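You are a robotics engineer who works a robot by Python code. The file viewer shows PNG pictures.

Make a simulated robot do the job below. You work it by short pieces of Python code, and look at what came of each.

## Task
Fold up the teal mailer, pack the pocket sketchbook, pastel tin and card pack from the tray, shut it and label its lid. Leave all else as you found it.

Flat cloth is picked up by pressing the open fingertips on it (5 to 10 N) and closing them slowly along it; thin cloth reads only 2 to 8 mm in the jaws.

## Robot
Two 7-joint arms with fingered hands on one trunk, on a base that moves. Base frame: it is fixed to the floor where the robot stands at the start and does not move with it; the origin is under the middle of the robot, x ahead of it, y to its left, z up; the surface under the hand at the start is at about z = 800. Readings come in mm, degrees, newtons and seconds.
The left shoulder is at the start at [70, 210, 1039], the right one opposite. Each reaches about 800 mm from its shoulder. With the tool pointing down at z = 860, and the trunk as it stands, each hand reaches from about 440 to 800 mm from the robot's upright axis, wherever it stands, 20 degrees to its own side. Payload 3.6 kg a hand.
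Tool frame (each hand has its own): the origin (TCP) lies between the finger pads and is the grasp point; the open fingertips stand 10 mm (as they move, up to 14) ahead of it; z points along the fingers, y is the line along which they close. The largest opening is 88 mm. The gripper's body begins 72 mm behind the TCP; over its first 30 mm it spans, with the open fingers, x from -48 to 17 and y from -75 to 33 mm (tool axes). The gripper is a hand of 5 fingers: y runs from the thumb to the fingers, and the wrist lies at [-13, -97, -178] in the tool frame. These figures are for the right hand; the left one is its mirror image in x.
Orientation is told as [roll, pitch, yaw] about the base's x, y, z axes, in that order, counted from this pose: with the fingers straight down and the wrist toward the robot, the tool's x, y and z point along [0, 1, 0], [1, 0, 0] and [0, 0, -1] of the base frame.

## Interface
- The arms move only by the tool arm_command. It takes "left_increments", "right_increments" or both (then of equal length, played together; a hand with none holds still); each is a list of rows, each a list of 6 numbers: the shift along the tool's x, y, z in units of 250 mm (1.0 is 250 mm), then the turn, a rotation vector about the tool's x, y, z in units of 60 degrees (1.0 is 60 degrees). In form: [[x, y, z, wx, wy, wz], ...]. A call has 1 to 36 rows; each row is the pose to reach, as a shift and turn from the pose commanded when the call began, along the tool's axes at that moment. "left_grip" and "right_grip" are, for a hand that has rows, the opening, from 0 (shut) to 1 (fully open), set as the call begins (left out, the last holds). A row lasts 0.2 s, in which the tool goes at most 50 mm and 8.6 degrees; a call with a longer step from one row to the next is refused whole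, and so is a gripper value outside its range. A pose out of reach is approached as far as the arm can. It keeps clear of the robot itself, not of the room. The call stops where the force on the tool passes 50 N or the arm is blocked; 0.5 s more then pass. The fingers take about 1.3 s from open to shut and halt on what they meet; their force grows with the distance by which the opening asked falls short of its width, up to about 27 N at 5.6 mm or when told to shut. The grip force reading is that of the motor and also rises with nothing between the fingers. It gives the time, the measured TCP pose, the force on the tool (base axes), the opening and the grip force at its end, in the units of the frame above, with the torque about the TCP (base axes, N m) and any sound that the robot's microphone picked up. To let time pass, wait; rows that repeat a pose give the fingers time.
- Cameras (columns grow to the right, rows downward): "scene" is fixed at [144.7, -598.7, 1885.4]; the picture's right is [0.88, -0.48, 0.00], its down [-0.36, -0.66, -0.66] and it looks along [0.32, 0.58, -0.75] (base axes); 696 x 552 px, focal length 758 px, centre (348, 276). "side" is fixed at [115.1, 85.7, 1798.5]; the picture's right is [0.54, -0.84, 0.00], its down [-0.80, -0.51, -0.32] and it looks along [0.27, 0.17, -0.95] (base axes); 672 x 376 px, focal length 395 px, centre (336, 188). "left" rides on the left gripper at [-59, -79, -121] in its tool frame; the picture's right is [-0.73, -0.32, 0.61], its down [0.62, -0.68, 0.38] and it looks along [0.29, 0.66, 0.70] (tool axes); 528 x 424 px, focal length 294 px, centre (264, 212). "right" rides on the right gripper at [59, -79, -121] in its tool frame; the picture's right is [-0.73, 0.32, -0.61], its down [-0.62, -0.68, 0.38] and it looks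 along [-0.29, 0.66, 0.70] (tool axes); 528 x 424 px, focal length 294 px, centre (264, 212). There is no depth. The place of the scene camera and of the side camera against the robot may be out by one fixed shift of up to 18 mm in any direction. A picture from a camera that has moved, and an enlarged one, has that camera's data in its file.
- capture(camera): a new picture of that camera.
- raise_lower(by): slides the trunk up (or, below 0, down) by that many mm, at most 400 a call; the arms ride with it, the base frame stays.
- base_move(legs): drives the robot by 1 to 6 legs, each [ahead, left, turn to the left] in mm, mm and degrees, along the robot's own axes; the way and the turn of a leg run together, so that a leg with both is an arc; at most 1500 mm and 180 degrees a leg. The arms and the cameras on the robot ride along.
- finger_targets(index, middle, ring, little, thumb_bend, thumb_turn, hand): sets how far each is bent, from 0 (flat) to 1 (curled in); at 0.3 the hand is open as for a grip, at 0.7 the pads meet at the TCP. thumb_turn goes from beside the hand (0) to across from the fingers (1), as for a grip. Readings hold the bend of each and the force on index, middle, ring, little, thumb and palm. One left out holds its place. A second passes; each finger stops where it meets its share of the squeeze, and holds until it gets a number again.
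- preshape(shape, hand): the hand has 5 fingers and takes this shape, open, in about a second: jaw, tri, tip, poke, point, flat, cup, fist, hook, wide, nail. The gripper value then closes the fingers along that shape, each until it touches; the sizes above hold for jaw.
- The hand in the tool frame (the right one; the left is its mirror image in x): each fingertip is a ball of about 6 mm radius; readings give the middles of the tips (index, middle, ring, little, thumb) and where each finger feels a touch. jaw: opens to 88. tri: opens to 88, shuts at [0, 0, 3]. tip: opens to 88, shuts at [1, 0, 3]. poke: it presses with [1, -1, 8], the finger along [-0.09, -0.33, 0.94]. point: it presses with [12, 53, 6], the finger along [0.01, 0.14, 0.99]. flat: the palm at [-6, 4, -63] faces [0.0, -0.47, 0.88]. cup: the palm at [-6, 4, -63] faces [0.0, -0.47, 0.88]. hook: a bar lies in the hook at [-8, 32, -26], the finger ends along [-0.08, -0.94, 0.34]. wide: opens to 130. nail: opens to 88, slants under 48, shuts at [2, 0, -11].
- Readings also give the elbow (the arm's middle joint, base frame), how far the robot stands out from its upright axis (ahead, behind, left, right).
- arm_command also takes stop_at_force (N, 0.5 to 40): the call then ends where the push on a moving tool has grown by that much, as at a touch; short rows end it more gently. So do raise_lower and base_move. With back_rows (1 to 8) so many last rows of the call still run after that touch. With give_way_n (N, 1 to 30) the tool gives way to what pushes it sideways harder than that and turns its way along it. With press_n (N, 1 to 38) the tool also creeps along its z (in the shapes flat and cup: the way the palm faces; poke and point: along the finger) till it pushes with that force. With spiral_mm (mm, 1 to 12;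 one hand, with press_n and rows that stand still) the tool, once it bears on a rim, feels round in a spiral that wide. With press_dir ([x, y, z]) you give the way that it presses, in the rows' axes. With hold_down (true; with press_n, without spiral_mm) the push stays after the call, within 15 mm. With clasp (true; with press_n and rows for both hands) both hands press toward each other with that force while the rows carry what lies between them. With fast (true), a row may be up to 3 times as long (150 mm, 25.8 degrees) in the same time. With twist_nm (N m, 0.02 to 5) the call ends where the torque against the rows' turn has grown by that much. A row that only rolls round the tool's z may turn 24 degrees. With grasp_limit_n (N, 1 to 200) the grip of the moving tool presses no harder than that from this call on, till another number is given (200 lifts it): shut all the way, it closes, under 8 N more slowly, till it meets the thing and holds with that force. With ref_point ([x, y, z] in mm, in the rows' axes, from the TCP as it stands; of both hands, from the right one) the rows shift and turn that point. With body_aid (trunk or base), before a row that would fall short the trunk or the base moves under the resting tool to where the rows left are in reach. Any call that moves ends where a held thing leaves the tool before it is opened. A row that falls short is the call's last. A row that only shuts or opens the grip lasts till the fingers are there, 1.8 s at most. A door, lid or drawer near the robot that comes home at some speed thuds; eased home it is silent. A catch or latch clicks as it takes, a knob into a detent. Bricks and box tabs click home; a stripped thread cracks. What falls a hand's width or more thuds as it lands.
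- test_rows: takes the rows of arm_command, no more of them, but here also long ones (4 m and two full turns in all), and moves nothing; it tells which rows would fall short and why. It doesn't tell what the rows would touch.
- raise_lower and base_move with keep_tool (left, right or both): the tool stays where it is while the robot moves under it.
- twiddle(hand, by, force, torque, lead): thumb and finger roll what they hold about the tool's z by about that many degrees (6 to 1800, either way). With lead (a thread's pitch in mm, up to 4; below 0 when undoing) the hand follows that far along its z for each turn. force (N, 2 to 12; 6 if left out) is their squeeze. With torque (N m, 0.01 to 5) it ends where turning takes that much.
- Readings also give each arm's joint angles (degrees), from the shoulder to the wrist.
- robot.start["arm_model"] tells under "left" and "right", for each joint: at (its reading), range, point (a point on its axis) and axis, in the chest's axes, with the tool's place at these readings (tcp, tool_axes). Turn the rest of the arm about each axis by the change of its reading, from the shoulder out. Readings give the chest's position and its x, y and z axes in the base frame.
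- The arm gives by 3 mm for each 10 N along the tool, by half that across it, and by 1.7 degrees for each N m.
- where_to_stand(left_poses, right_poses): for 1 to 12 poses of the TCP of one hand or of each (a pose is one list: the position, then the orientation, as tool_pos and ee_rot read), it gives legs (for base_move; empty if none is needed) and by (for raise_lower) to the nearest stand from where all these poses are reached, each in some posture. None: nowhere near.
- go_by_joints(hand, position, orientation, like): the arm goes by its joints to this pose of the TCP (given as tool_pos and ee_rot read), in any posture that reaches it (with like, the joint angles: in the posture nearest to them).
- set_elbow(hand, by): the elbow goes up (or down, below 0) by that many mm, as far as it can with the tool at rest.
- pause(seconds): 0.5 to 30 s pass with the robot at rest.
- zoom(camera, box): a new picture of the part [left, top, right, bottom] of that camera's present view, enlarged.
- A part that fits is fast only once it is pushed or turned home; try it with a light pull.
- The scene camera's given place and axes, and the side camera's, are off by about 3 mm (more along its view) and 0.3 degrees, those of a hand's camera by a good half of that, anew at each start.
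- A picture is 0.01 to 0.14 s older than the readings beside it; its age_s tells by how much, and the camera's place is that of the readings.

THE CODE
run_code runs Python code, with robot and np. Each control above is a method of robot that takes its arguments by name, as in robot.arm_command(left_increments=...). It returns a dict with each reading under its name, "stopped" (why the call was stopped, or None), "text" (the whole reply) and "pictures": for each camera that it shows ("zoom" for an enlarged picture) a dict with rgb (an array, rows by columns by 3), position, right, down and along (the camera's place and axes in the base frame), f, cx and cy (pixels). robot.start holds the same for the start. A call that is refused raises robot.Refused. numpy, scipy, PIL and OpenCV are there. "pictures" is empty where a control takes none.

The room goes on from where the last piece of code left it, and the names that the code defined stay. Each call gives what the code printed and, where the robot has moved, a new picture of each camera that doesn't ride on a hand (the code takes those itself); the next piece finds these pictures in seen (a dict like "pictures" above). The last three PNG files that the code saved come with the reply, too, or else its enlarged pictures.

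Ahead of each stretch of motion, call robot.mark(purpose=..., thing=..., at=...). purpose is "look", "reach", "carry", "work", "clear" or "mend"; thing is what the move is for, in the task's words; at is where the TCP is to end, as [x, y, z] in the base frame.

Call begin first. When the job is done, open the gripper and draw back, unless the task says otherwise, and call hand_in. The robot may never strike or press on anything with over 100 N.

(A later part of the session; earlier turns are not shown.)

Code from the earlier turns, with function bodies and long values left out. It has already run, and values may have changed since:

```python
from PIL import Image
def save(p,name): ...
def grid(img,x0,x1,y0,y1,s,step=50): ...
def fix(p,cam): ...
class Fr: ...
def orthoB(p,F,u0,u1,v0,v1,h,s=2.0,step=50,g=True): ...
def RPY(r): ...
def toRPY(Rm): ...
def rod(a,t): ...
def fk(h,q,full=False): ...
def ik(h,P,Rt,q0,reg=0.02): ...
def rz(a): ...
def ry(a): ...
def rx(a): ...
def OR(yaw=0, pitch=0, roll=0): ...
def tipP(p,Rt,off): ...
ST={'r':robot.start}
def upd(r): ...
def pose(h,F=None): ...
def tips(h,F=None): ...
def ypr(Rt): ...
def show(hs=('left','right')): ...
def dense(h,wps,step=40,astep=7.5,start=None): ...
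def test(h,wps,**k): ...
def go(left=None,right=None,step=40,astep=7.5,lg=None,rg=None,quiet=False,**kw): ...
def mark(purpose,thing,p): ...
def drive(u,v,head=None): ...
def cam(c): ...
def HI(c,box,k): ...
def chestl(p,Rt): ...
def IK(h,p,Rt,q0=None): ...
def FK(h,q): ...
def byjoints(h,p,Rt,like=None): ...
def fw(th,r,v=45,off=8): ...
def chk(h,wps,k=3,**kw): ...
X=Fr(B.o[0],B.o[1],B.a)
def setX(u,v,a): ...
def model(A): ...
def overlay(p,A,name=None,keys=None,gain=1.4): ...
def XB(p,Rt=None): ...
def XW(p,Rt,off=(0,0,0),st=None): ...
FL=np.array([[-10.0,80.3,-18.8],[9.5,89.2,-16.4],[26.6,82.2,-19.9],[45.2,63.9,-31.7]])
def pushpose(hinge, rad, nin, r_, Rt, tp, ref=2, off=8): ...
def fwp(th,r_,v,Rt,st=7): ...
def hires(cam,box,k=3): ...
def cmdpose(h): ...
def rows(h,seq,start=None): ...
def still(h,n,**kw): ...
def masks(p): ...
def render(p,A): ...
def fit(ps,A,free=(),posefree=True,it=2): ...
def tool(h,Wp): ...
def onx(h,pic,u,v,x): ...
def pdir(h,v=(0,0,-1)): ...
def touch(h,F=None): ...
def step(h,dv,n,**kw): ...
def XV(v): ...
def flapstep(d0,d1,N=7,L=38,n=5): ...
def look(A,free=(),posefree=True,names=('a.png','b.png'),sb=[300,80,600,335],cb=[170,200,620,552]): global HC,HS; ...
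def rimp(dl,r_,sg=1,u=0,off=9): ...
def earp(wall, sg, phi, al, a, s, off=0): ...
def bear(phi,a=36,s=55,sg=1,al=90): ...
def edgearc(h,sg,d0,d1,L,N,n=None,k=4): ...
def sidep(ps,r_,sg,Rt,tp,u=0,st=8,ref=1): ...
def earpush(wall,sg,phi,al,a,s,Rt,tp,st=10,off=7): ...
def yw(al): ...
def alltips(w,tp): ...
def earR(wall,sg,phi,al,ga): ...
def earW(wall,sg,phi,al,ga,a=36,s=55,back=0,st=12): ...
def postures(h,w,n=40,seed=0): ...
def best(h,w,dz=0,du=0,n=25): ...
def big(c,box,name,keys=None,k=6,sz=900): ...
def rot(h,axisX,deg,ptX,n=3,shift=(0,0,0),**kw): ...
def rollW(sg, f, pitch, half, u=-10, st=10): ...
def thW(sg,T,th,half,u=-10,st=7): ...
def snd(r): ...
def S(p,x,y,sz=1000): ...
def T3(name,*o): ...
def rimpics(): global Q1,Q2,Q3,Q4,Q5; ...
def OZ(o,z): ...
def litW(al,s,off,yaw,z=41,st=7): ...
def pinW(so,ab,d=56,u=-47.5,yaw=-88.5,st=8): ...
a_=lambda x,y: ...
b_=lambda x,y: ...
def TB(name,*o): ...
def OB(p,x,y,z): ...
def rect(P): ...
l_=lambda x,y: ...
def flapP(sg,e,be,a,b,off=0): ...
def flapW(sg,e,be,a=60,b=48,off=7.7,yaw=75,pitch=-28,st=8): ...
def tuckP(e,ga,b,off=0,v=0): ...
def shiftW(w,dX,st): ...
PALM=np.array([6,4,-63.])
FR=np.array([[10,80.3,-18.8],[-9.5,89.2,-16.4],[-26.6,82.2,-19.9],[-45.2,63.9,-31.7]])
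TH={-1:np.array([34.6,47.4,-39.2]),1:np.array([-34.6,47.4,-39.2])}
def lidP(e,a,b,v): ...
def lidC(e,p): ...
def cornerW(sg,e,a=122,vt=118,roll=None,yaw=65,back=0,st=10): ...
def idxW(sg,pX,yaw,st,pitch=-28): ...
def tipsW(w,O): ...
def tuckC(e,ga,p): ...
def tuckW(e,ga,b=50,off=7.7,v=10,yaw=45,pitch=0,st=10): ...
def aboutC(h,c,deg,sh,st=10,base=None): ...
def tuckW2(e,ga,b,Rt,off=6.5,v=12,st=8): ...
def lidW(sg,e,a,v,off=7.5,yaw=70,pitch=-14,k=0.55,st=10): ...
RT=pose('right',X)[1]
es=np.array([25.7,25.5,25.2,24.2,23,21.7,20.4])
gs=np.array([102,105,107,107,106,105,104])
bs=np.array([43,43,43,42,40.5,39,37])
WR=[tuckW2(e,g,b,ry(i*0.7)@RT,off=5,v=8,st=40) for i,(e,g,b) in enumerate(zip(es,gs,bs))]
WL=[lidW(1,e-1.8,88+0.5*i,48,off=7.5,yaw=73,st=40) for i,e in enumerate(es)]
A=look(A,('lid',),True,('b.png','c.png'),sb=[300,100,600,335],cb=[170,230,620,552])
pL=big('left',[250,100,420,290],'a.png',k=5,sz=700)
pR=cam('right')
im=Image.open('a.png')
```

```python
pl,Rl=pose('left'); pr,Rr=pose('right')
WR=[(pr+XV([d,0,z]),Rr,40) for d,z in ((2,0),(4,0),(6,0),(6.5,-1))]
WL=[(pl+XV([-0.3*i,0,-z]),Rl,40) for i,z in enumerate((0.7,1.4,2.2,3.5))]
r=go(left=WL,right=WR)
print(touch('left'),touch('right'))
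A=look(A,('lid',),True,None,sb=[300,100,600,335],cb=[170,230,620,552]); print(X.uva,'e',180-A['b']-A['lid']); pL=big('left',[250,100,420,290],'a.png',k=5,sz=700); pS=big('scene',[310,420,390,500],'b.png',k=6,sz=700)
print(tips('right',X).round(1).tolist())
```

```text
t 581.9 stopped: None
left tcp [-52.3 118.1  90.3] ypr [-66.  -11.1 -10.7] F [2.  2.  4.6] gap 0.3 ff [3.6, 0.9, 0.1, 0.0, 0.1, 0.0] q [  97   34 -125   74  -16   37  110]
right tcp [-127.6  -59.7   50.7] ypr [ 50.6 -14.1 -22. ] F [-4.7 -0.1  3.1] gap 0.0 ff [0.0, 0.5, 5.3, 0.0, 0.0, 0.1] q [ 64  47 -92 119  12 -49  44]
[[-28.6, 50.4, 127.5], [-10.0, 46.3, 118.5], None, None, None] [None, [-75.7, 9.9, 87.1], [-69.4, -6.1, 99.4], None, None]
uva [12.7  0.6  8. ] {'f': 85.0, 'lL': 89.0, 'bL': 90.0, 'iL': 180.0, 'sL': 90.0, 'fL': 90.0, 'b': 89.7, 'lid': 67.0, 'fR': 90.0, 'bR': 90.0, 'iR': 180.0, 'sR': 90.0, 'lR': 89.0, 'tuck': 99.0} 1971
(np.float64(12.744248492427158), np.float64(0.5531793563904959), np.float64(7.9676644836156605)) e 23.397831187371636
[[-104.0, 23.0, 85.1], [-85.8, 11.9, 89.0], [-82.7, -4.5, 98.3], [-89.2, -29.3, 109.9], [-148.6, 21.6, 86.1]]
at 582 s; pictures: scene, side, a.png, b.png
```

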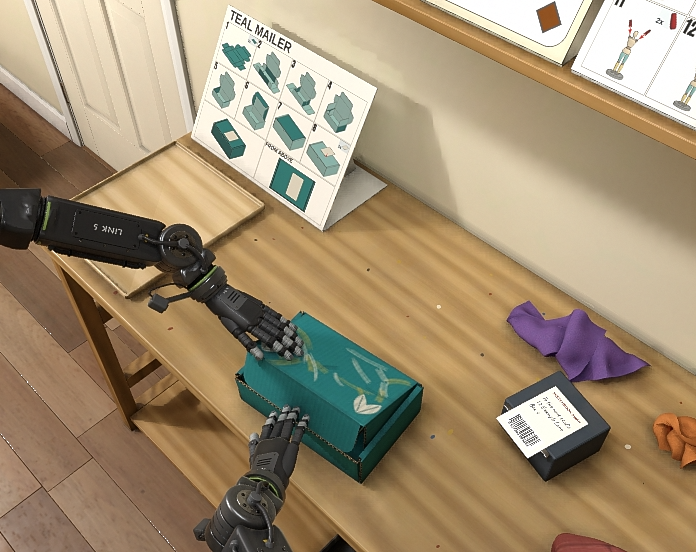

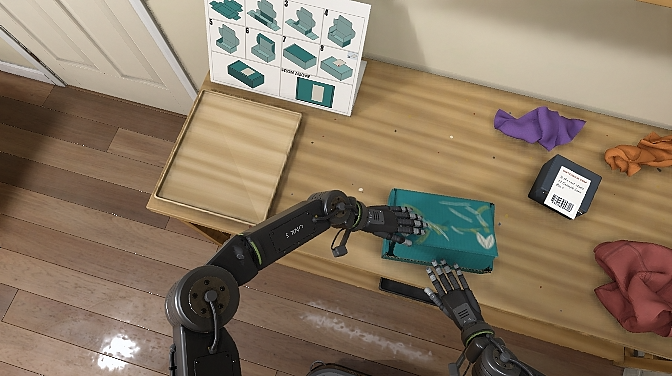

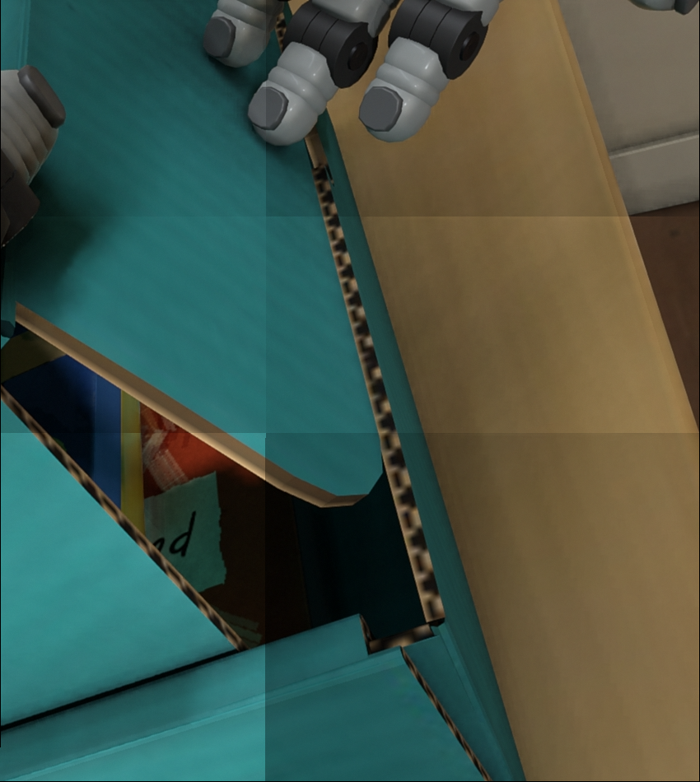

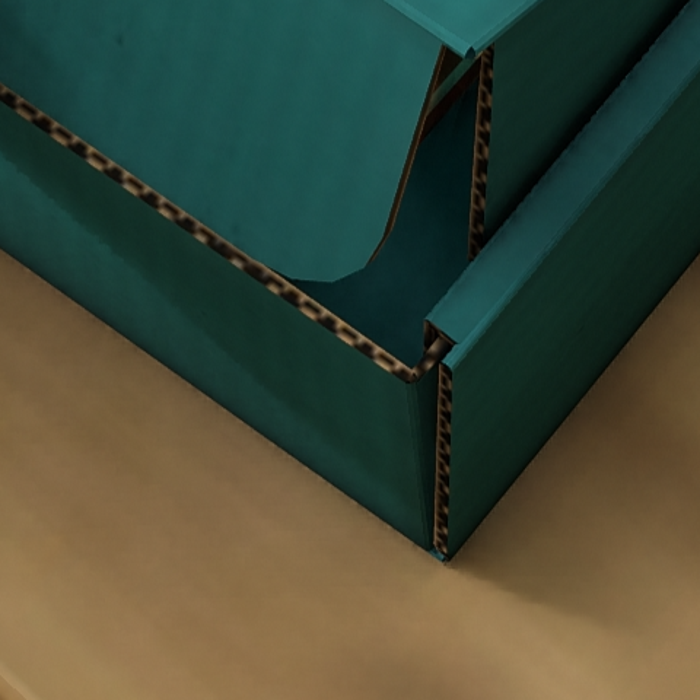

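```python
e0=23.4
Rh=OR(-30,22)
def hingeW(e,a,v,off,st):
    o=FL@Rh.T; er=np.radians(e); no=np.array([np.sin(er),0,np.cos(er)]); p0=lidP(e,a,0,v); p=p0-o[1]; pen=(-((p+o-p0)@no)).max()
    return XB(p+(pen+off)*no,Rh)+(st,)
pl,Rl=pose('left')
wl=[(pl+XV([2,0,10]),Rl,10),hingeW(25,25,38,28,25),hingeW(25,9,30,9,10)]
for w in wl[1:]: print([lidC(25,t).round().astype(int).tolist() for t in tipsW(w,np.vstack([FL,TH[1],PALM,[-59,-79,-121]]))])
chk('left',wl,k=2); test('left',wl)
RT=pose('right',X)[1]; print(ypr(RT))
for dy in (0,-8,-14):
    R2=rz(dy)@RT
    w=tuckW2(26.5,104,48,R2,off=5,v=2); print(dy,[tuckC(26.5,104,x).round().tolist() for x in tipsW(w,FR)],IK('right',w[0],w[1])[0].round())
```

```text
[[42, -28, 25], [25, -30, 38], [24, -37, 55], [33, -52, 78], [84, -43, 15], [107, -75, 66], [215, -118, 37]]
[[26, -9, 17], [9, -11, 30], [8, -18, 47], [17, -33, 70], [68, -24, 7], [91, -56, 58], [199, -99, 29]]
[-51. 118.  95.] [  95.   35. -121.   74.  -21.   38.  114.] 0.0
[-45. 113. 104.] [  99.   33. -124.   75.  -27.   35.  127.] 0.0
[-35. 101. 112.] [ 106.   25. -133.   76.  -33.   31.  149.] 0.0
[-25.  90. 120.] [ 112.   14. -142.   72.  -35.   32.  168.] 0.0
[-15.  78. 128.] [ 110.    5. -147.   58.  -28.   45.  172.] 6.9
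[ -8.  70. 124.] [ 102.   -2. -147.   38.  -27.   59.  172.] 15.4
[ -3.  65. 108.] [  86.  -14. -147.    2.  -32.   75.  172.] 17.9
left 13 left hand would fall short: row 9, 10, 11, 12, 13 (row 9: joint 3, 7 at its end (1 is at the shoulder); short by 9.0 mm and 8.0 degrees; another posture of the arm reaches the last pose; with body_aid the robot looks for a place from which the rows are in reach)
left fingertips at the last pose, as now bent (base frame): [[488.0, 33.0, 896.0], [495.0, 52.0, 888.0], [490.0, 70.0, 893.0], [481.0, 90.0, 910.0], [459.0, 11.0, 924.0]]
[ 42.63233552 -14.1        -22.        ]
0 [[64.0, 23.0, 11.0], [53.0, 6.0, 2.0], [45.0, 5.0, -15.0], [34.0, 15.0, -39.0]] [ 64.  48. -92. 118.  14. -47.  42.]
-8 [[62.0, 20.0, 13.0], [51.0, 5.0, 2.0], [44.0, 6.0, -15.0], [33.0, 19.0, -38.0]] [ 62.  44. -90. 120.  10. -59.  49.]
-14 [[60.0, 19.0, 15.0], [50.0, 5.0, 2.0], [43.0, 8.0, -15.0], [33.0, 23.0, -37.0]] [ 62.  41. -90. 121.   8. -68.  54.]
at 582 s; pictures: scene, side
```

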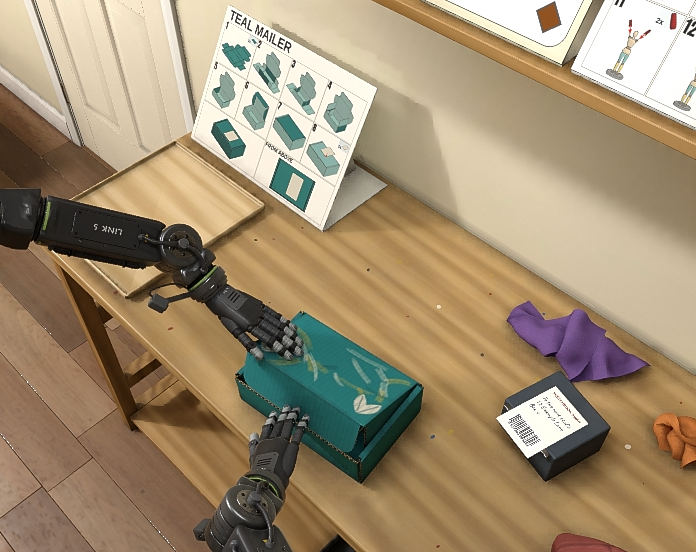

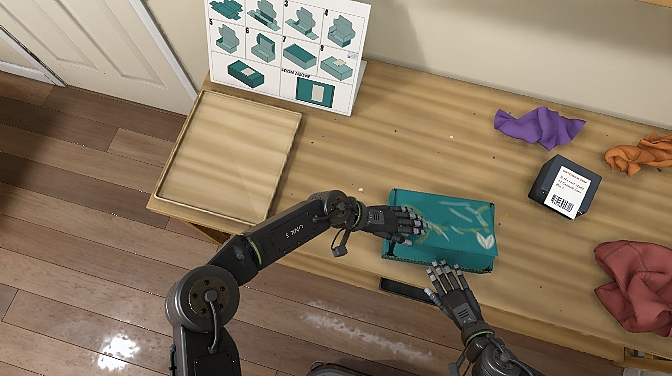

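```python
def hingeW(e,a,v,off,Rt,st=10):
    o=FL@Rt.T; er=np.radians(e); no=np.array([np.sin(er),0,np.cos(er)]); p0=lidP(e,a,0,v); p=p0-o[1]; pen=(-((p+o-p0)@no)).max()
    return XB(p+(pen+off)*no,Rt)+(st,)
q0=np.array(ST['r']['left_joint angles'])
for shx in (0,-50):
  for yaw,pitch,roll in ((-73,-14,13),(-73,-5,10),(-60,-5,8),(-60,5,0),(-50,0,0),(-50,10,0),(-75,10,0),(-45,-5,10)):
    Rt=ry(roll)@OR(yaw,pitch); w=hingeW(25,12,60,6,Rt)
    q=q0
    for pp,RR in dense('left',[w],20,5): q,er,ea=IK('left',pp+np.array([shx,0,0]),RR,q)
    T=[lidC(25,t).round().astype(int).tolist() for t in tipsW(w,np.vstack([FL[:3],TH[1]]))]
    print(shx,yaw,pitch,roll,q.round(),round(er,1),T)
```

```text
0 -73 -14 13 [  79.   18. -102.   28.  -30.   61.  109.] 0.0 [[33, -6, 63], [12, -10, 60], [-1, -15, 72], [69, -10, 91]]
0 -73 -5 10 [  82.   16. -106.   28.  -37.   63.  115.] 0.0 [[33, -6, 63], [12, -10, 60], [-1, -16, 72], [70, -14, 89]]
0 -60 -5 8 [  91.   26. -117.   59.  -43.   38.  139.] 0.0 [[33, -6, 58], [12, -11, 60], [2, -17, 75], [75, -11, 76]]
0 -60 5 0 [  96.   24. -122.   62.  -52.   38.  149.] 0.0 [[33, -6, 58], [12, -12, 60], [3, -21, 74], [76, -11, 72]]
0 -50 0 0 [ 106.   20. -142.   73.  -41.   17.  160.] 0.0 [[32, -6, 54], [12, -13, 60], [6, -19, 76], [77, -8, 64]]
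0 -50 10 0 [ 104.   18. -135.   66.  -51.   34.  167.] 0.0 [[32, -6, 54], [12, -11, 60], [6, -19, 76], [77, -14, 60]]
0 -75 10 0 [  88.   16. -110.   37.  -52.   60.  124.] 0.0 [[33, -6, 63], [12, -11, 60], [0, -22, 70], [72, -16, 85]]
0 -45 -5 10 [ 105.   20. -141.   72.  -36.   21.  162.] 0.0 [[32, -6, 53], [12, -10, 60], [6, -14, 77], [77, -12, 60]]
-50 -73 -14 13 [  82.   34. -105.   60.  -35.   46.  119.] 0.0 [[33, -6, 63], [12, -10, 60], [-1, -15, 72], [69, -10, 91]]
-50 -73 -5 10 [  87.   31. -109.   61.  -43.   49.  126.] 0.0 [[33, -6, 63], [12, -10, 60], [-1, -16, 72], [70, -14, 89]]
-50 -60 -5 8 [  98.   33. -126.   78.  -46.   28.  148.] 0.0 [[33, -6, 58], [12, -11, 60], [2, -17, 75], [75, -11, 76]]
-50 -60 5 0 [ 105.   28. -133.   80.  -55.   28.  159.] 0.0 [[33, -6, 58], [12, -12, 60], [3, -21, 74], [76, -11, 72]]
-50 -50 0 0 [ 112.   23. -147.   88.  -51.   10.  172.] 1.9 [[32, -6, 54], [12, -13, 60], [6, -19, 76], [77, -8, 64]]
-50 -50 10 0 [ 114.   18. -147.   83.  -47.   23.  172.] 0.8 [[32, -6, 54], [12, -11, 60], [6, -19, 76], [77, -14, 60]]
-50 -75 10 0 [  94.   28. -113.   65.  -59.   51.  138.] 0.0 [[33, -6, 63], [12, -11, 60], [0, -22, 70], [72, -16, 85]]
-50 -45 -5 10 [ 112.   22. -147.   88.  -42.   12.  172.] 0.9 [[32, -6, 53], [12, -10, 60], [6, -14, 77], [77, -12, 60]]
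at 582 s; pictures: none, as the robot has not moved
```

```python
Rh=ry(13)@OR(-61,-3)
pl,Rl=pose('left'); pr,Rr=pose('right')
wl=[(pl+XV([2,0,9]),Rl,9),hingeW(26,40,56,20,Rh,22),hingeW(26,8,56,12,Rh,16),hingeW(26,8,56,5,Rh,7)]
print([lidC(26,t).round().astype(int).tolist() for t in tipsW(wl[-1],np.vstack([FL,TH[1]]))]); test('left',wl)
wr=[(pr+XV([-2.5,0,1.5]),Rr,3),(pr+XV([-3,0,5]),Rr,3)]
mark('mend','hinge of the teal mailer (hold down)',wl[-1][0])
r=go(left=wl,right=wr)
r=still('left',5,press_n=8,press_dir=pdir('left'),hold_down=True); show(('right',)); print(touch('left'),touch('right'))
A.update(lid=65,tuck=92)
A=look(A,('lid',),True,('b.png','c.png'),sb=[300,100,600,335],cb=[170,230,620,552]); print(X.uva,'e',180-A['b']-A['lid']); pS=big('scene',[315,410,405,500],'a.png',k=6,sz=700)
print(tips('right',X).round(1).tolist())
```

```text
[[29, -5, 54], [8, -8, 56], [-2, -14, 71], [-7, -26, 96], [70, -15, 72]]
left 9 every row is in reach
left fingertips at the last pose, as now bent (base frame): [[468.0, 65.0, 895.0], [483.0, 75.0, 886.0], [488.0, 95.0, 885.0], [487.0, 121.0, 893.0], [428.0, 69.0, 919.0]]
t 584.4 stopped: None
left tcp [ 17.2 131.5  77.9] ypr [-53.2   3.4 -10.9] F [0.2 0.7 5.6] gap 0.3 ff [4.3, 0.5, 0.0, 0.0, 0.0, 0.0] q [  94   19 -127   48  -26   47  132]
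right tcp [-128.7  -60.5   55.2] ypr [ 50.1 -13.8 -21.9] F [-1.4 -0.6  0.9] gap 0.0 ff [0.0, 1.3, 0.1, 0.0, 0.0, 0.0] q [ 64  47 -92 121  12 -50  44]
t 586.1 stopped: None
left tcp [ 17.1 132.1  74. ] ypr [-53.    2.8 -11. ] F [0.2 1.  5.5] gap 0.3 ff [2.4, 3.6, 0.0, 0.0, 0.0, 0.1] q [  93   19 -127   47  -26   46  132]
t 586.1 stopped: None
right tcp [-128.9  -60.6   55.6] ypr [ 50.1 -13.9 -21.9] F [-1.8 -1.   0.9] gap 0.0 ff [0.0, 2.0, 0.1, 0.0, 0.1, 0.1] q [ 64  47 -92 121  12 -50  44]
[[56.6, 53.5, 89.4], [75.5, 55.7, 82.1], None, None, None] [None, [-82.7, 12.2, 92.6], None, None, None]
uva [24.5  4.5  9.2] {'f': 85.0, 'lL': 89.0, 'bL': 90.0, 'iL': 180.0, 'sL': 90.0, 'fL': 90.0, 'b': 89.7, 'lid': 69.9, 'fR': 90.0, 'bR': 90.0, 'iR': 180.0, 'sR': 90.0, 'lR': 89.0, 'tuck': 92.0} 4945
(np.float64(24.536380648860508), np.float64(4.546766680341337), np.float64(9.185719377359172)) e 20.429327918280066
[[-116.6, 22.1, 89.8], [-98.4, 12.6, 95.3], [-94.9, -5.8, 102.9], [-103.2, -30.5, 114.5], [-161.2, 22.0, 90.9]]
at 586 s; pictures: scene, side, b.png, c.png, a.png
```

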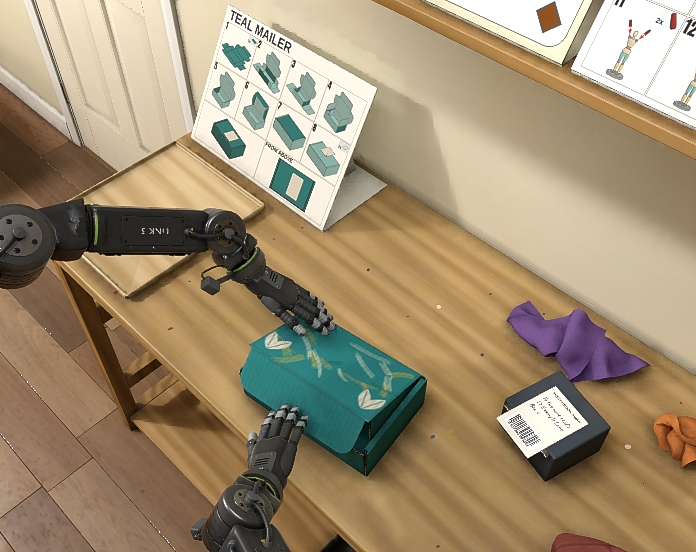

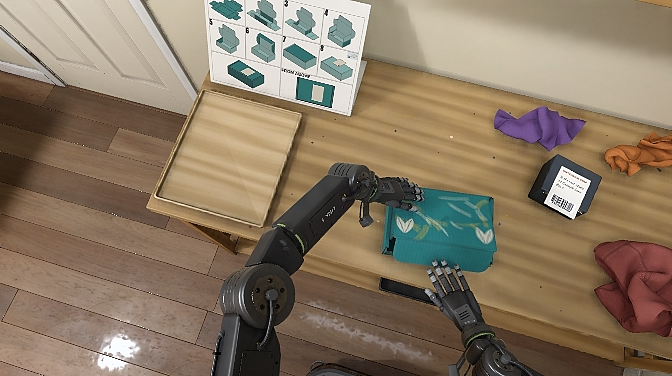

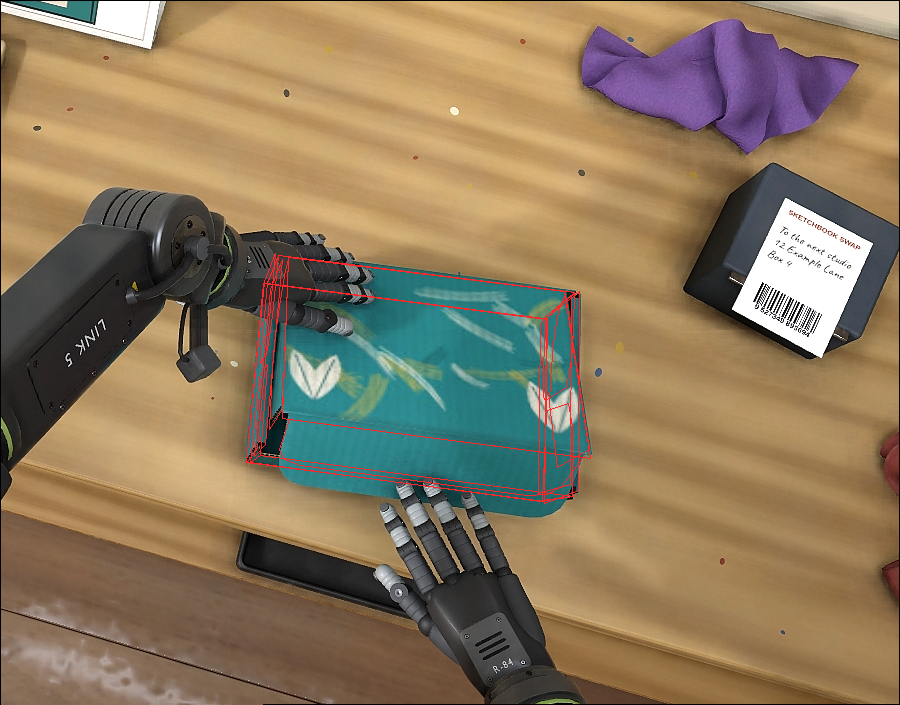

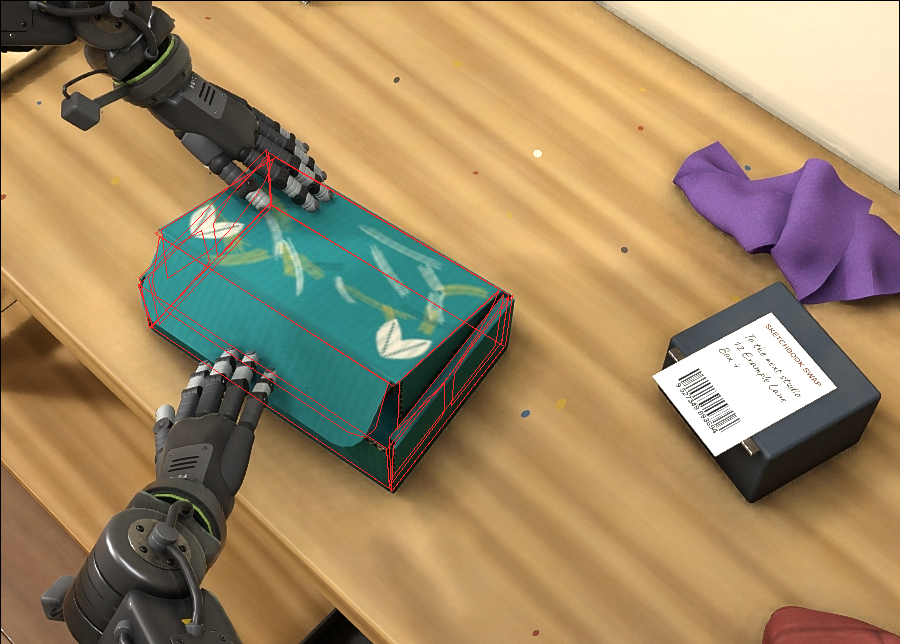

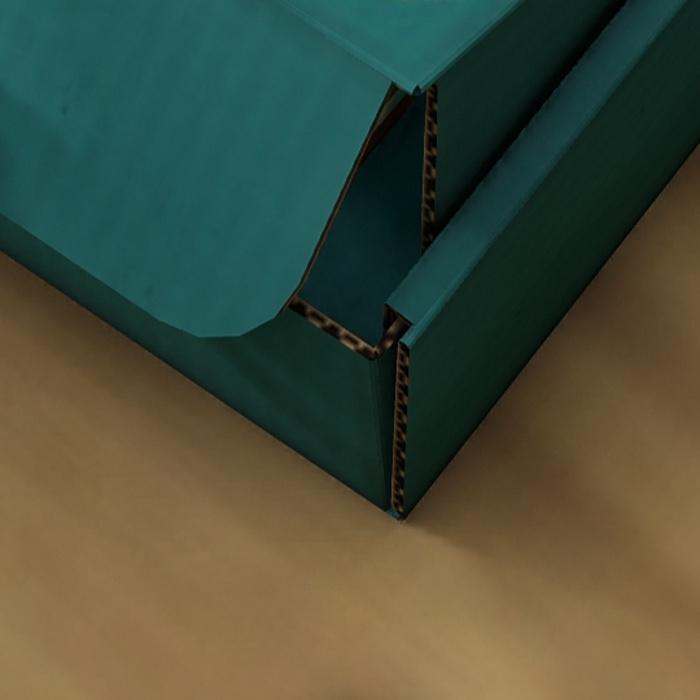

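```python
A.update(lid=68,tuck=75)
A=look(A,('lid','tuck'),True,('b.png','c.png'),sb=[300,100,600,335],cb=[170,230,620,552]); e0=180-A['b']-A['lid']; print(X.uva,'e',e0)
print([tuckC(e0,A['tuck'],t).round().tolist() for t in tips('right',X)]); print([lidC(e0,t).round().tolist() for t in tips('left',X)]); print(tuckP(e0,A['tuck'],67))
```

```text
uva [25.1  4.2  9. ] {'f': 85.0, 'lL': 89.0, 'bL': 90.0, 'iL': 180.0, 'sL': 90.0, 'fL': 90.0, 'b': 89.7, 'lid': 70.1, 'fR': 90.0, 'bR': 90.0, 'iR': 180.0, 'sR': 90.0, 'lR': 89.0, 'tuck': 74.4} 1559
(np.float64(25.127809112976983), np.float64(4.16319446145767), np.float64(9.009527595822558)) e 20.294178701097152
[[62.0, 16.0, 22.0], [47.0, 5.0, 13.0], [38.0, 6.0, -6.0], [34.0, 20.0, -30.0], [87.0, 53.0, 22.0]]
[[37.0, -5.0, 51.0], [15.0, -5.0, 53.0], [4.0, -8.0, 69.0], [-3.0, -18.0, 93.0], [76.0, -16.0, 71.0]]
[-107.09172043    0.           76.02194771]
at 586 s; pictures: b.png, c.png
```

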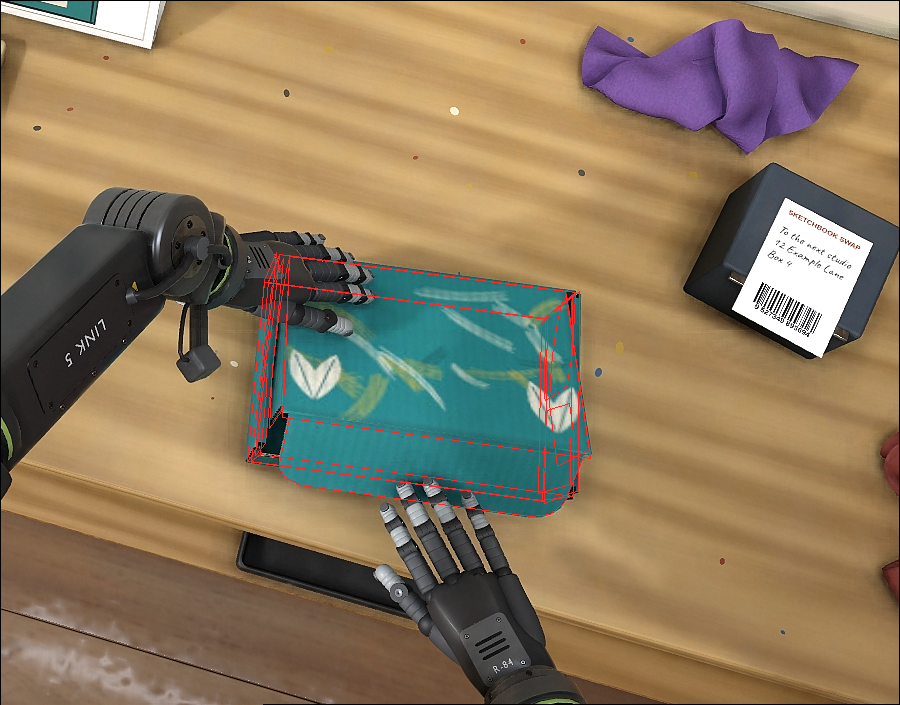

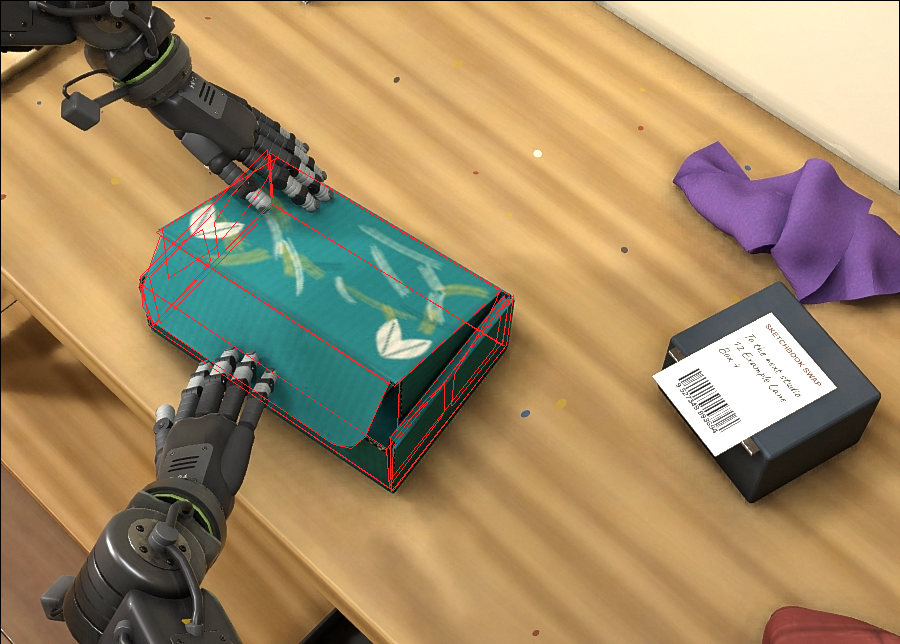

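```python
RT=pose('right',X)[1]; RT2=rz(-5)@RT
wr=[tuckW2(21.5,64,47,RT,off=6,v=14,st=5),tuckW2(29,63,48,RT2,off=6,v=18,st=6)]
pl,Rl=pose('left'); Rh=ry(14)@OR(-60,-4)
wl=[(pl+XV([0,0,2]),Rl,1),(pl+XV([2,0,12]),Rl,6),hingeW(29,1,50,12,Rh,8),hingeW(29,1,50,4,Rh,5)]
print([lidC(29,t).round().astype(int).tolist() for t in tipsW(wl[-1],np.vstack([FL,TH[1]]))]); test('left',wl); chk('left',wl,k=2)
```

```text
[[22, -4, 48], [1, -8, 50], [-9, -14, 65], [-13, -25, 91], [64, -11, 65]]
left 9 every row is in reach
left fingertips at the last pose, as now bent (base frame): [[484.0, 68.0, 891.0], [500.0, 79.0, 883.0], [504.0, 98.0, 881.0], [503.0, 125.0, 889.0], [446.0, 71.0, 916.0]]
[ 17. 132.  75.] [  91.   20. -122.   46.  -31.   48.  133.] 0.0
[ 18. 132.  81.] [  91.   20. -119.   46.  -35.   49.  135.] 0.0
[ 25. 131.  84.] [  89.   19. -116.   42.  -37.   52.  136.] 0.0
[ 36. 129.  81.] [  86.   15. -113.   33.  -38.   55.  135.] 0.0
[ 32. 128.  74.] [  86.   16. -111.   36.  -40.   54.  136.] 0.0
at 586 s; pictures: scene, side
```

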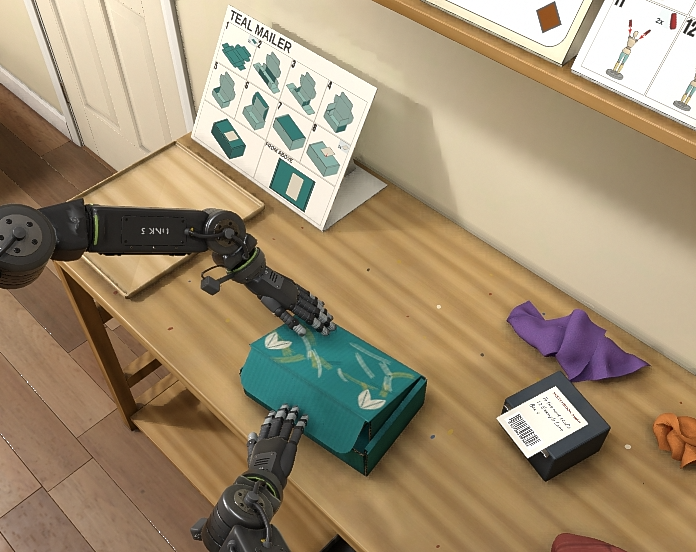

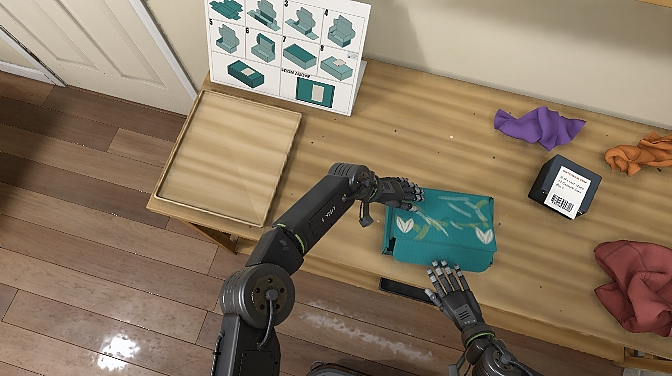

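```python
mark('mend','hinge of the teal mailer (hold down)',wl[-1][0])
r=go(left=wl,right=wr)
r=still('left',6,press_n=10,press_dir=pdir('left'),hold_down=True); show(('right',)); print(touch('left'),touch('right'))
A.update(lid=61,tuck=62)
A=look(A,('lid','tuck'),True,('b.png','c.png'),sb=[300,100,600,335],cb=[170,230,620,552]); e0=180-A['b']-A['lid']; print(X.uva,'e',e0)
print([tuckC(e0,A['tuck'],t).round().tolist() for t in tips('right',X)]); print([lidC(e0,t).round().tolist() for t in tips('left',X)]); print(tuckP(e0,A['tuck'],67))
```

```text
t 588.7 stopped: None
left tcp [ 32.7 127.2  74.9] ypr [-50.8   3.6 -12.2] F [0.9 0.8 3.2] gap 0.3 ff [2.7, 0.0, 0.0, 0.0, 0.0, 0.0] q [  90   15 -126   38  -25   51  132]
right tcp [-135.6  -48.2   91.8] ypr [ 45.  -13.4 -21.6] F [-0.3  0.1  0.1] gap 0.0 ff [0.1, 0.5, 0.0, 0.0, 0.1, 0.0] q [ 67  44 -89 125  16 -62  46]
t 590.2 stopped: None
left tcp [ 32.7 126.4  68. ] ypr [-50.8   2.8 -12. ] F [0.4 0.4 7.8] gap 0.3 ff [5.0, 2.6, 0.0, 0.1, 0.1, 0.0] q [  89   15 -125   37  -25   50  131]
t 590.2 stopped: None
right tcp [-135.8  -48.6   91.8] ypr [ 45.  -13.4 -21.7] F [-0.  -0.1  0.5] gap 0.0 ff [0.0, 0.2, 0.0, 0.0, 0.1, 0.0] q [ 67  44 -89 125  16 -62  46]
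[[62.0, 44.6, 84.8], [80.5, 47.8, 76.5], None, None, None] []
uva [25.   4.3  9.3] {'f': 85.0, 'lL': 89.0, 'bL': 90.0, 'iL': 180.0, 'sL': 90.0, 'fL': 90.0, 'b': 89.7, 'lid': 64.6, 'fR': 90.0, 'bR': 90.0, 'iR': 180.0, 'sR': 90.0, 'lR': 89.0, 'tuck': 59.4} 1608
(np.float64(24.983622263303396), np.float64(4.277855972300358), np.float64(9.319919062138343)) e 25.722065738442765
[[55.0, 15.0, 32.0], [38.0, 9.0, 20.0], [32.0, 15.0, 2.0], [34.0, 30.0, -22.0], [92.0, 40.0, 35.0]]
[[18.0, -5.0, 44.0], [-3.0, -5.0, 47.0], [-13.0, -9.0, 63.0], [-19.0, -20.0, 87.0], [59.0, -11.0, 63.0]]
[-117.77294901    0.          106.8068454 ]
at 590 s; pictures: scene, side, b.png, c.png
```

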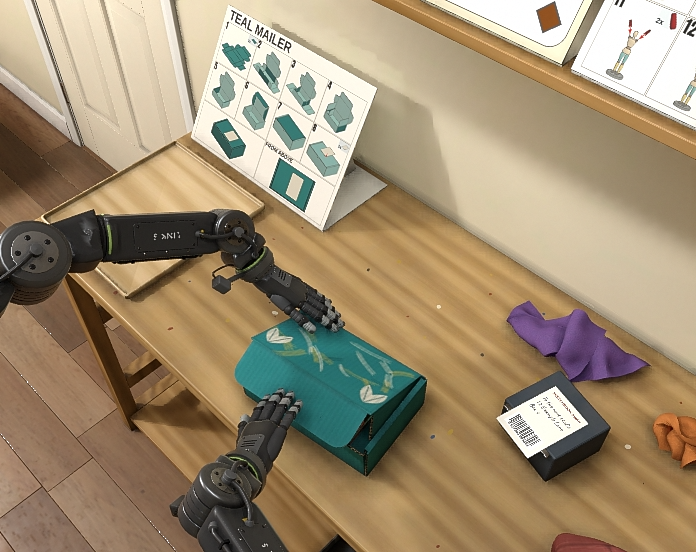

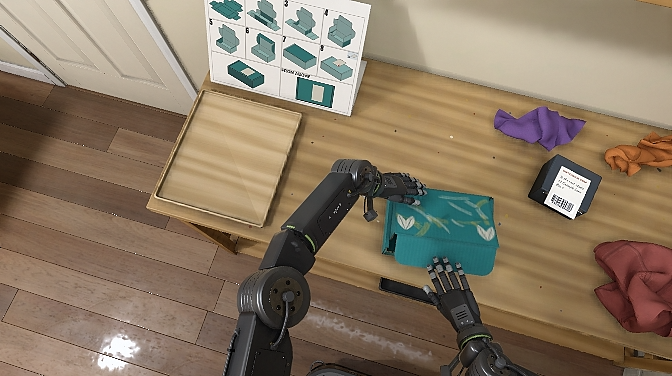

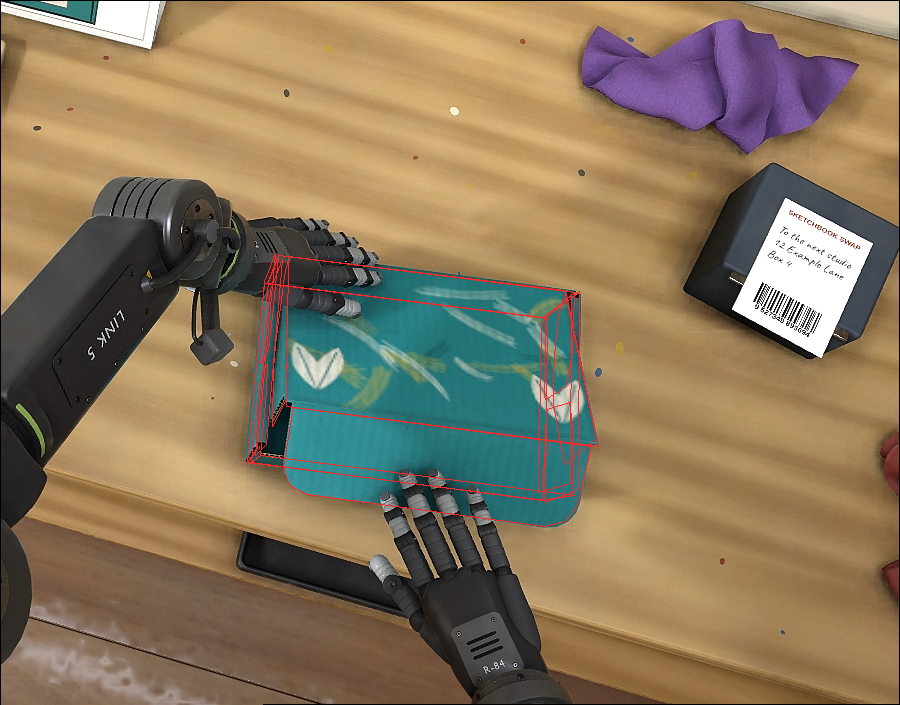

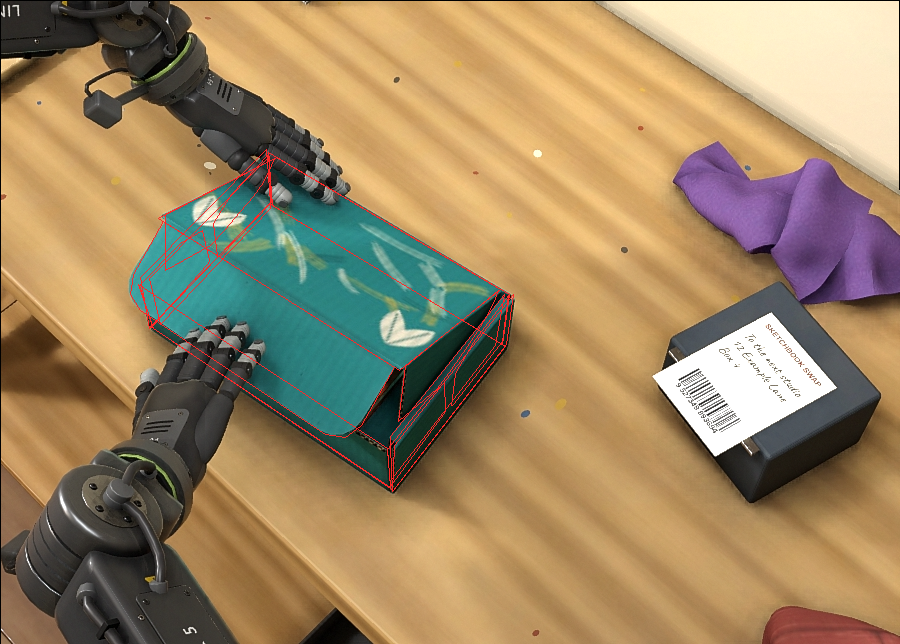

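```python
RT=pose('right',X)[1]
TS=[(25.7,59,55,10),(25.7,63,56,6),(25.7,71,53,4.5),(25.7,79,50,4),(25.7,87,47.5,3.5),(25.7,95,45,3),(25.7,103,43,3)]
W=[tuckW2(e,g,b,RT,off=o,v=14,st=9) for e,g,b,o in TS]
for w,t in zip(W,TS): T=tipsW(w,FR); print(T[:2].round().tolist(),[tuckC(t[0],t[1],x).round().tolist() for x in T[:3]])
mark('work','tuck flap of the teal mailer',W[-1][0])
r=go(right=W); show(('left',)); print(touch('left'),touch('right'))
A.update(lid=63,tuck=100)
A=look(A,('lid',),True,('b.png','c.png'),sb=[300,100,600,335],cb=[170,230,620,552]); e0=180-A['b']-A['lid']; print(X.uva,'e',e0)
print(tips('right',X).round(1).tolist()); pS=big('scene',[315,410,405,500],'a.png',k=6,sz=700)
```

```text
[[-128.0, 25.0, 117.0], [-111.0, 14.0, 124.0]] [[70.0, 14.0, 25.0], [52.0, 10.0, 14.0], [47.0, 16.0, -3.0]]
[[-126.0, 25.0, 109.0], [-109.0, 14.0, 116.0]] [[72.0, 11.0, 25.0], [54.0, 6.0, 14.0], [49.0, 11.0, -3.0]]
[[-120.0, 25.0, 103.0], [-102.0, 14.0, 109.0]] [[70.0, 12.0, 25.0], [53.0, 5.0, 14.0], [47.0, 9.0, -3.0]]
[[-113.0, 25.0, 98.0], [-96.0, 14.0, 105.0]] [[67.0, 14.0, 25.0], [51.0, 4.0, 14.0], [44.0, 8.0, -3.0]]
[[-106.0, 25.0, 95.0], [-89.0, 14.0, 102.0]] [[64.0, 15.0, 25.0], [49.0, 3.0, 14.0], [42.0, 6.0, -3.0]]
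[[-99.0, 25.0, 93.0], [-82.0, 14.0, 100.0]] [[60.0, 17.0, 25.0], [48.0, 3.0, 14.0], [40.0, 5.0, -3.0]]
[[-92.0, 25.0, 92.0], [-75.0, 14.0, 99.0]] [[57.0, 18.0, 25.0], [47.0, 3.0, 14.0], [39.0, 4.0, -3.0]]
t 592.5 stopped: None
right tcp [-112.2  -51.    60. ] ypr [ 45.4 -13.6 -21.8] F [-3.8  0.   0.1] gap 0.0 ff [0.0, 4.2, 0.1, 0.0, 0.0, 0.0] q [ 64  43 -91 117  13 -55  46]
t 592.5 stopped: None
left tcp [ 33.7 127.   69.3] ypr [-50.5   2.4 -12.2] F [ 3.9 -0.9  9.9] gap 0.3 ff [6.5, 3.9, 0.0, 0.0, 0.0, 0.0] q [  89   15 -125   37  -25   50  131]
[[64.5, 46.4, 85.2], [80.9, 48.3, 76.5], None, None, None] [None, [-69.9, 15.8, 98.6], None, None, None]
uva [25.   4.4  9. ] {'f': 85.0, 'lL': 89.0, 'bL': 90.0, 'iL': 180.0, 'sL': 90.0, 'fL': 90.0, 'b': 89.7, 'lid': 63.8, 'fR': 90.0, 'bR': 90.0, 'iR': 180.0, 'sR': 90.0, 'lR': 89.0, 'tuck': 100.0} 2170
(np.float64(24.961710194488283), np.float64(4.394203482805041), np.float64(9.027093714748595)) e 26.538657025672975
[[-94.0, 25.0, 93.8], [-77.8, 14.5, 96.7], [-74.5, -4.5, 106.9], [-84.6, -28.5, 118.6], [-138.4, 28.4, 95.2]]
at 593 s; pictures: scene, side, b.png, c.png, a.png
```

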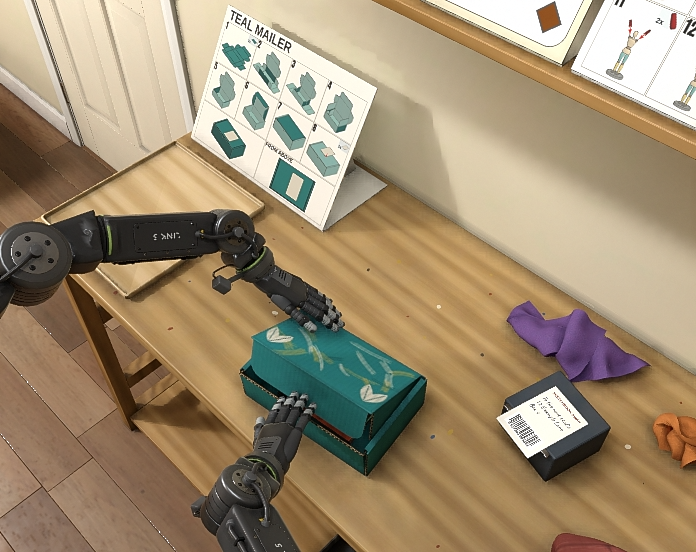

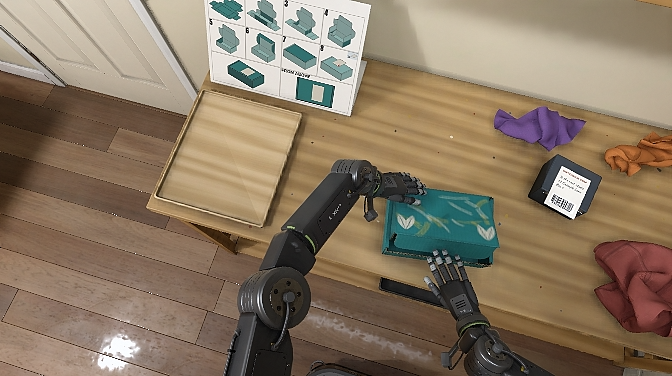

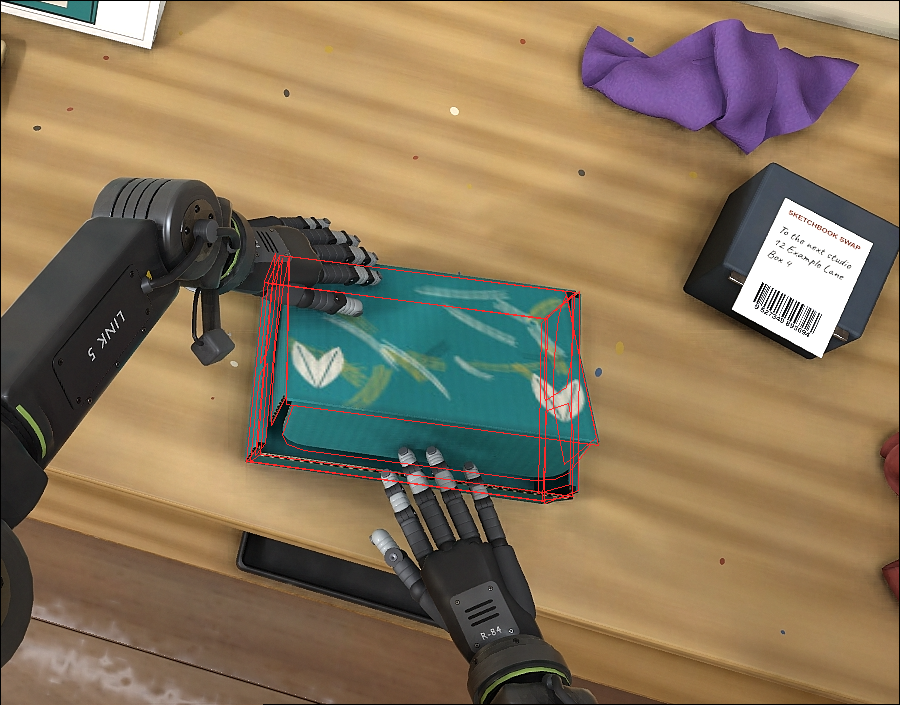

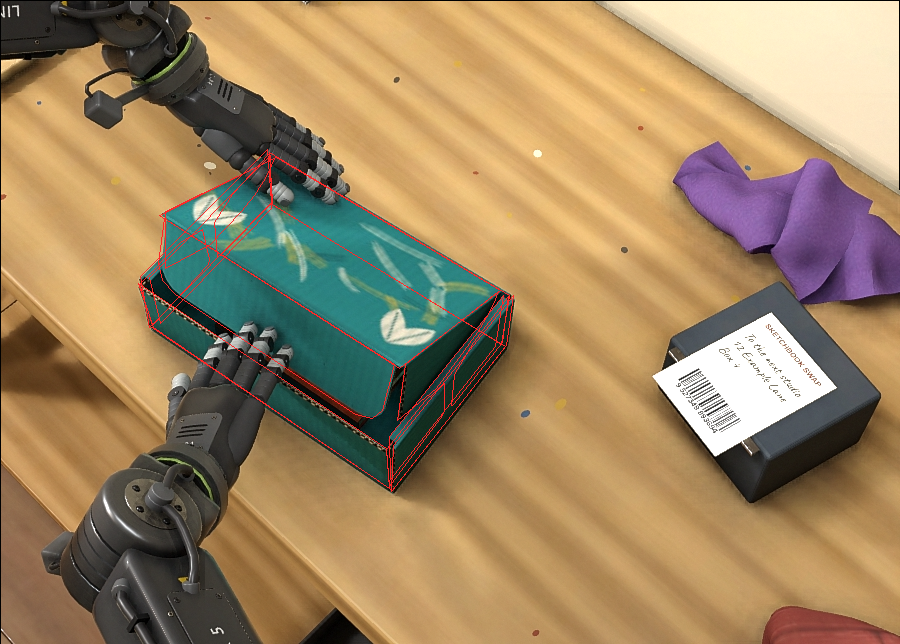

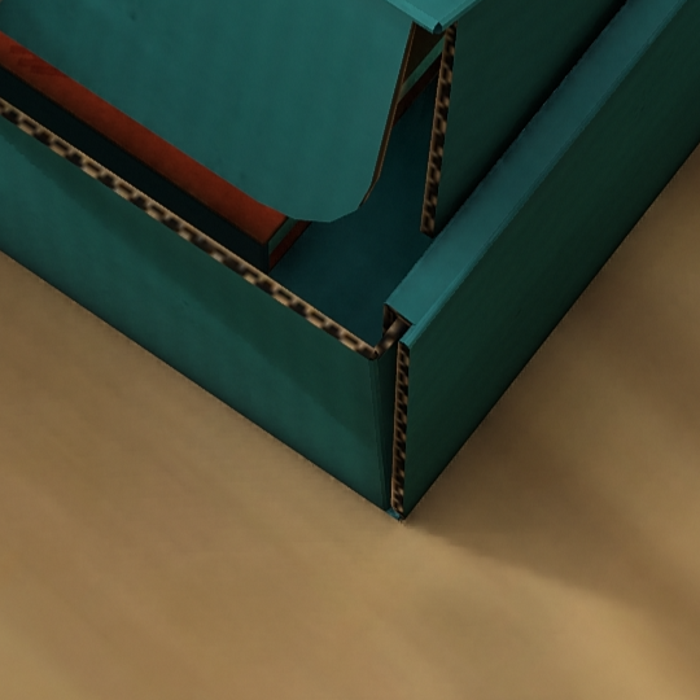

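```python
pr,Rr=pose('right')
W=[(pr+XV([-0.7*i,-0.8*i,-3.2*i]),Rr,40) for i in range(1,6)]
mark('work','tuck flap of the teal mailer',W[-1][0])
r=go(right=W); show(('left',)); print(touch('left'),touch('right'))
A.update(lid=69,tuck=100)
A=look(A,('lid',),True,('b.png','c.png'),sb=[300,100,600,335],cb=[170,230,620,552]); e0=180-A['b']-A['lid']; print(X.uva,'e',e0)
print(tips('right',X).round(1).tolist()); pS=big('scene',[315,410,405,500],'a.png',k=6,sz=700)
```

```text
t 594.5 stopped: None
right tcp [-116.4  -55.4   44.8] ypr [ 45.2 -13.8 -21.9] F [-3.7 -1.   1.1] gap 0.0 ff [0.0, 2.0, 1.7, 0.0, 0.0, 0.0] q [ 62  43 -91 117  10 -54  47]
t 594.5 stopped: None
left tcp [ 33.9 126.6  69.2] ypr [-50.4   2.4 -12.1] F [ 5.2 -1.4  9.5] gap 80.5 ff [6.7, 3.6, 0.0, 0.0, 0.0, 0.0] q [  89   15 -125   37  -25   50  131]
[[63.6, 46.6, 85.0], [81.0, 48.3, 76.7], None, None, None] [None, [-75.1, 11.2, 90.4], [-72.4, -6.7, 95.2], None, None]
uva [25.1  4.2  9. ] {'f': 85.0, 'lL': 89.0, 'bL': 90.0, 'iL': 180.0, 'sL': 90.0, 'fL': 90.0, 'b': 89.7, 'lid': 68.4, 'fR': 90.0, 'bR': 90.0, 'iR': 180.0, 'sR': 90.0, 'lR': 89.0, 'tuck': 100.0} 2090
(np.float64(25.072229016417555), np.float64(4.2300551365822265), np.float64(8.99149804807023)) e 21.98742319283609
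[[-98.8, 21.3, 78.9], [-82.2, 11.9, 88.4], [-79.8, -6.9, 93.4], [-89.7, -32.3, 103.6], [-143.2, 24.8, 80.0]]
at 594 s; pictures: scene, side, b.png, c.png, a.png
```

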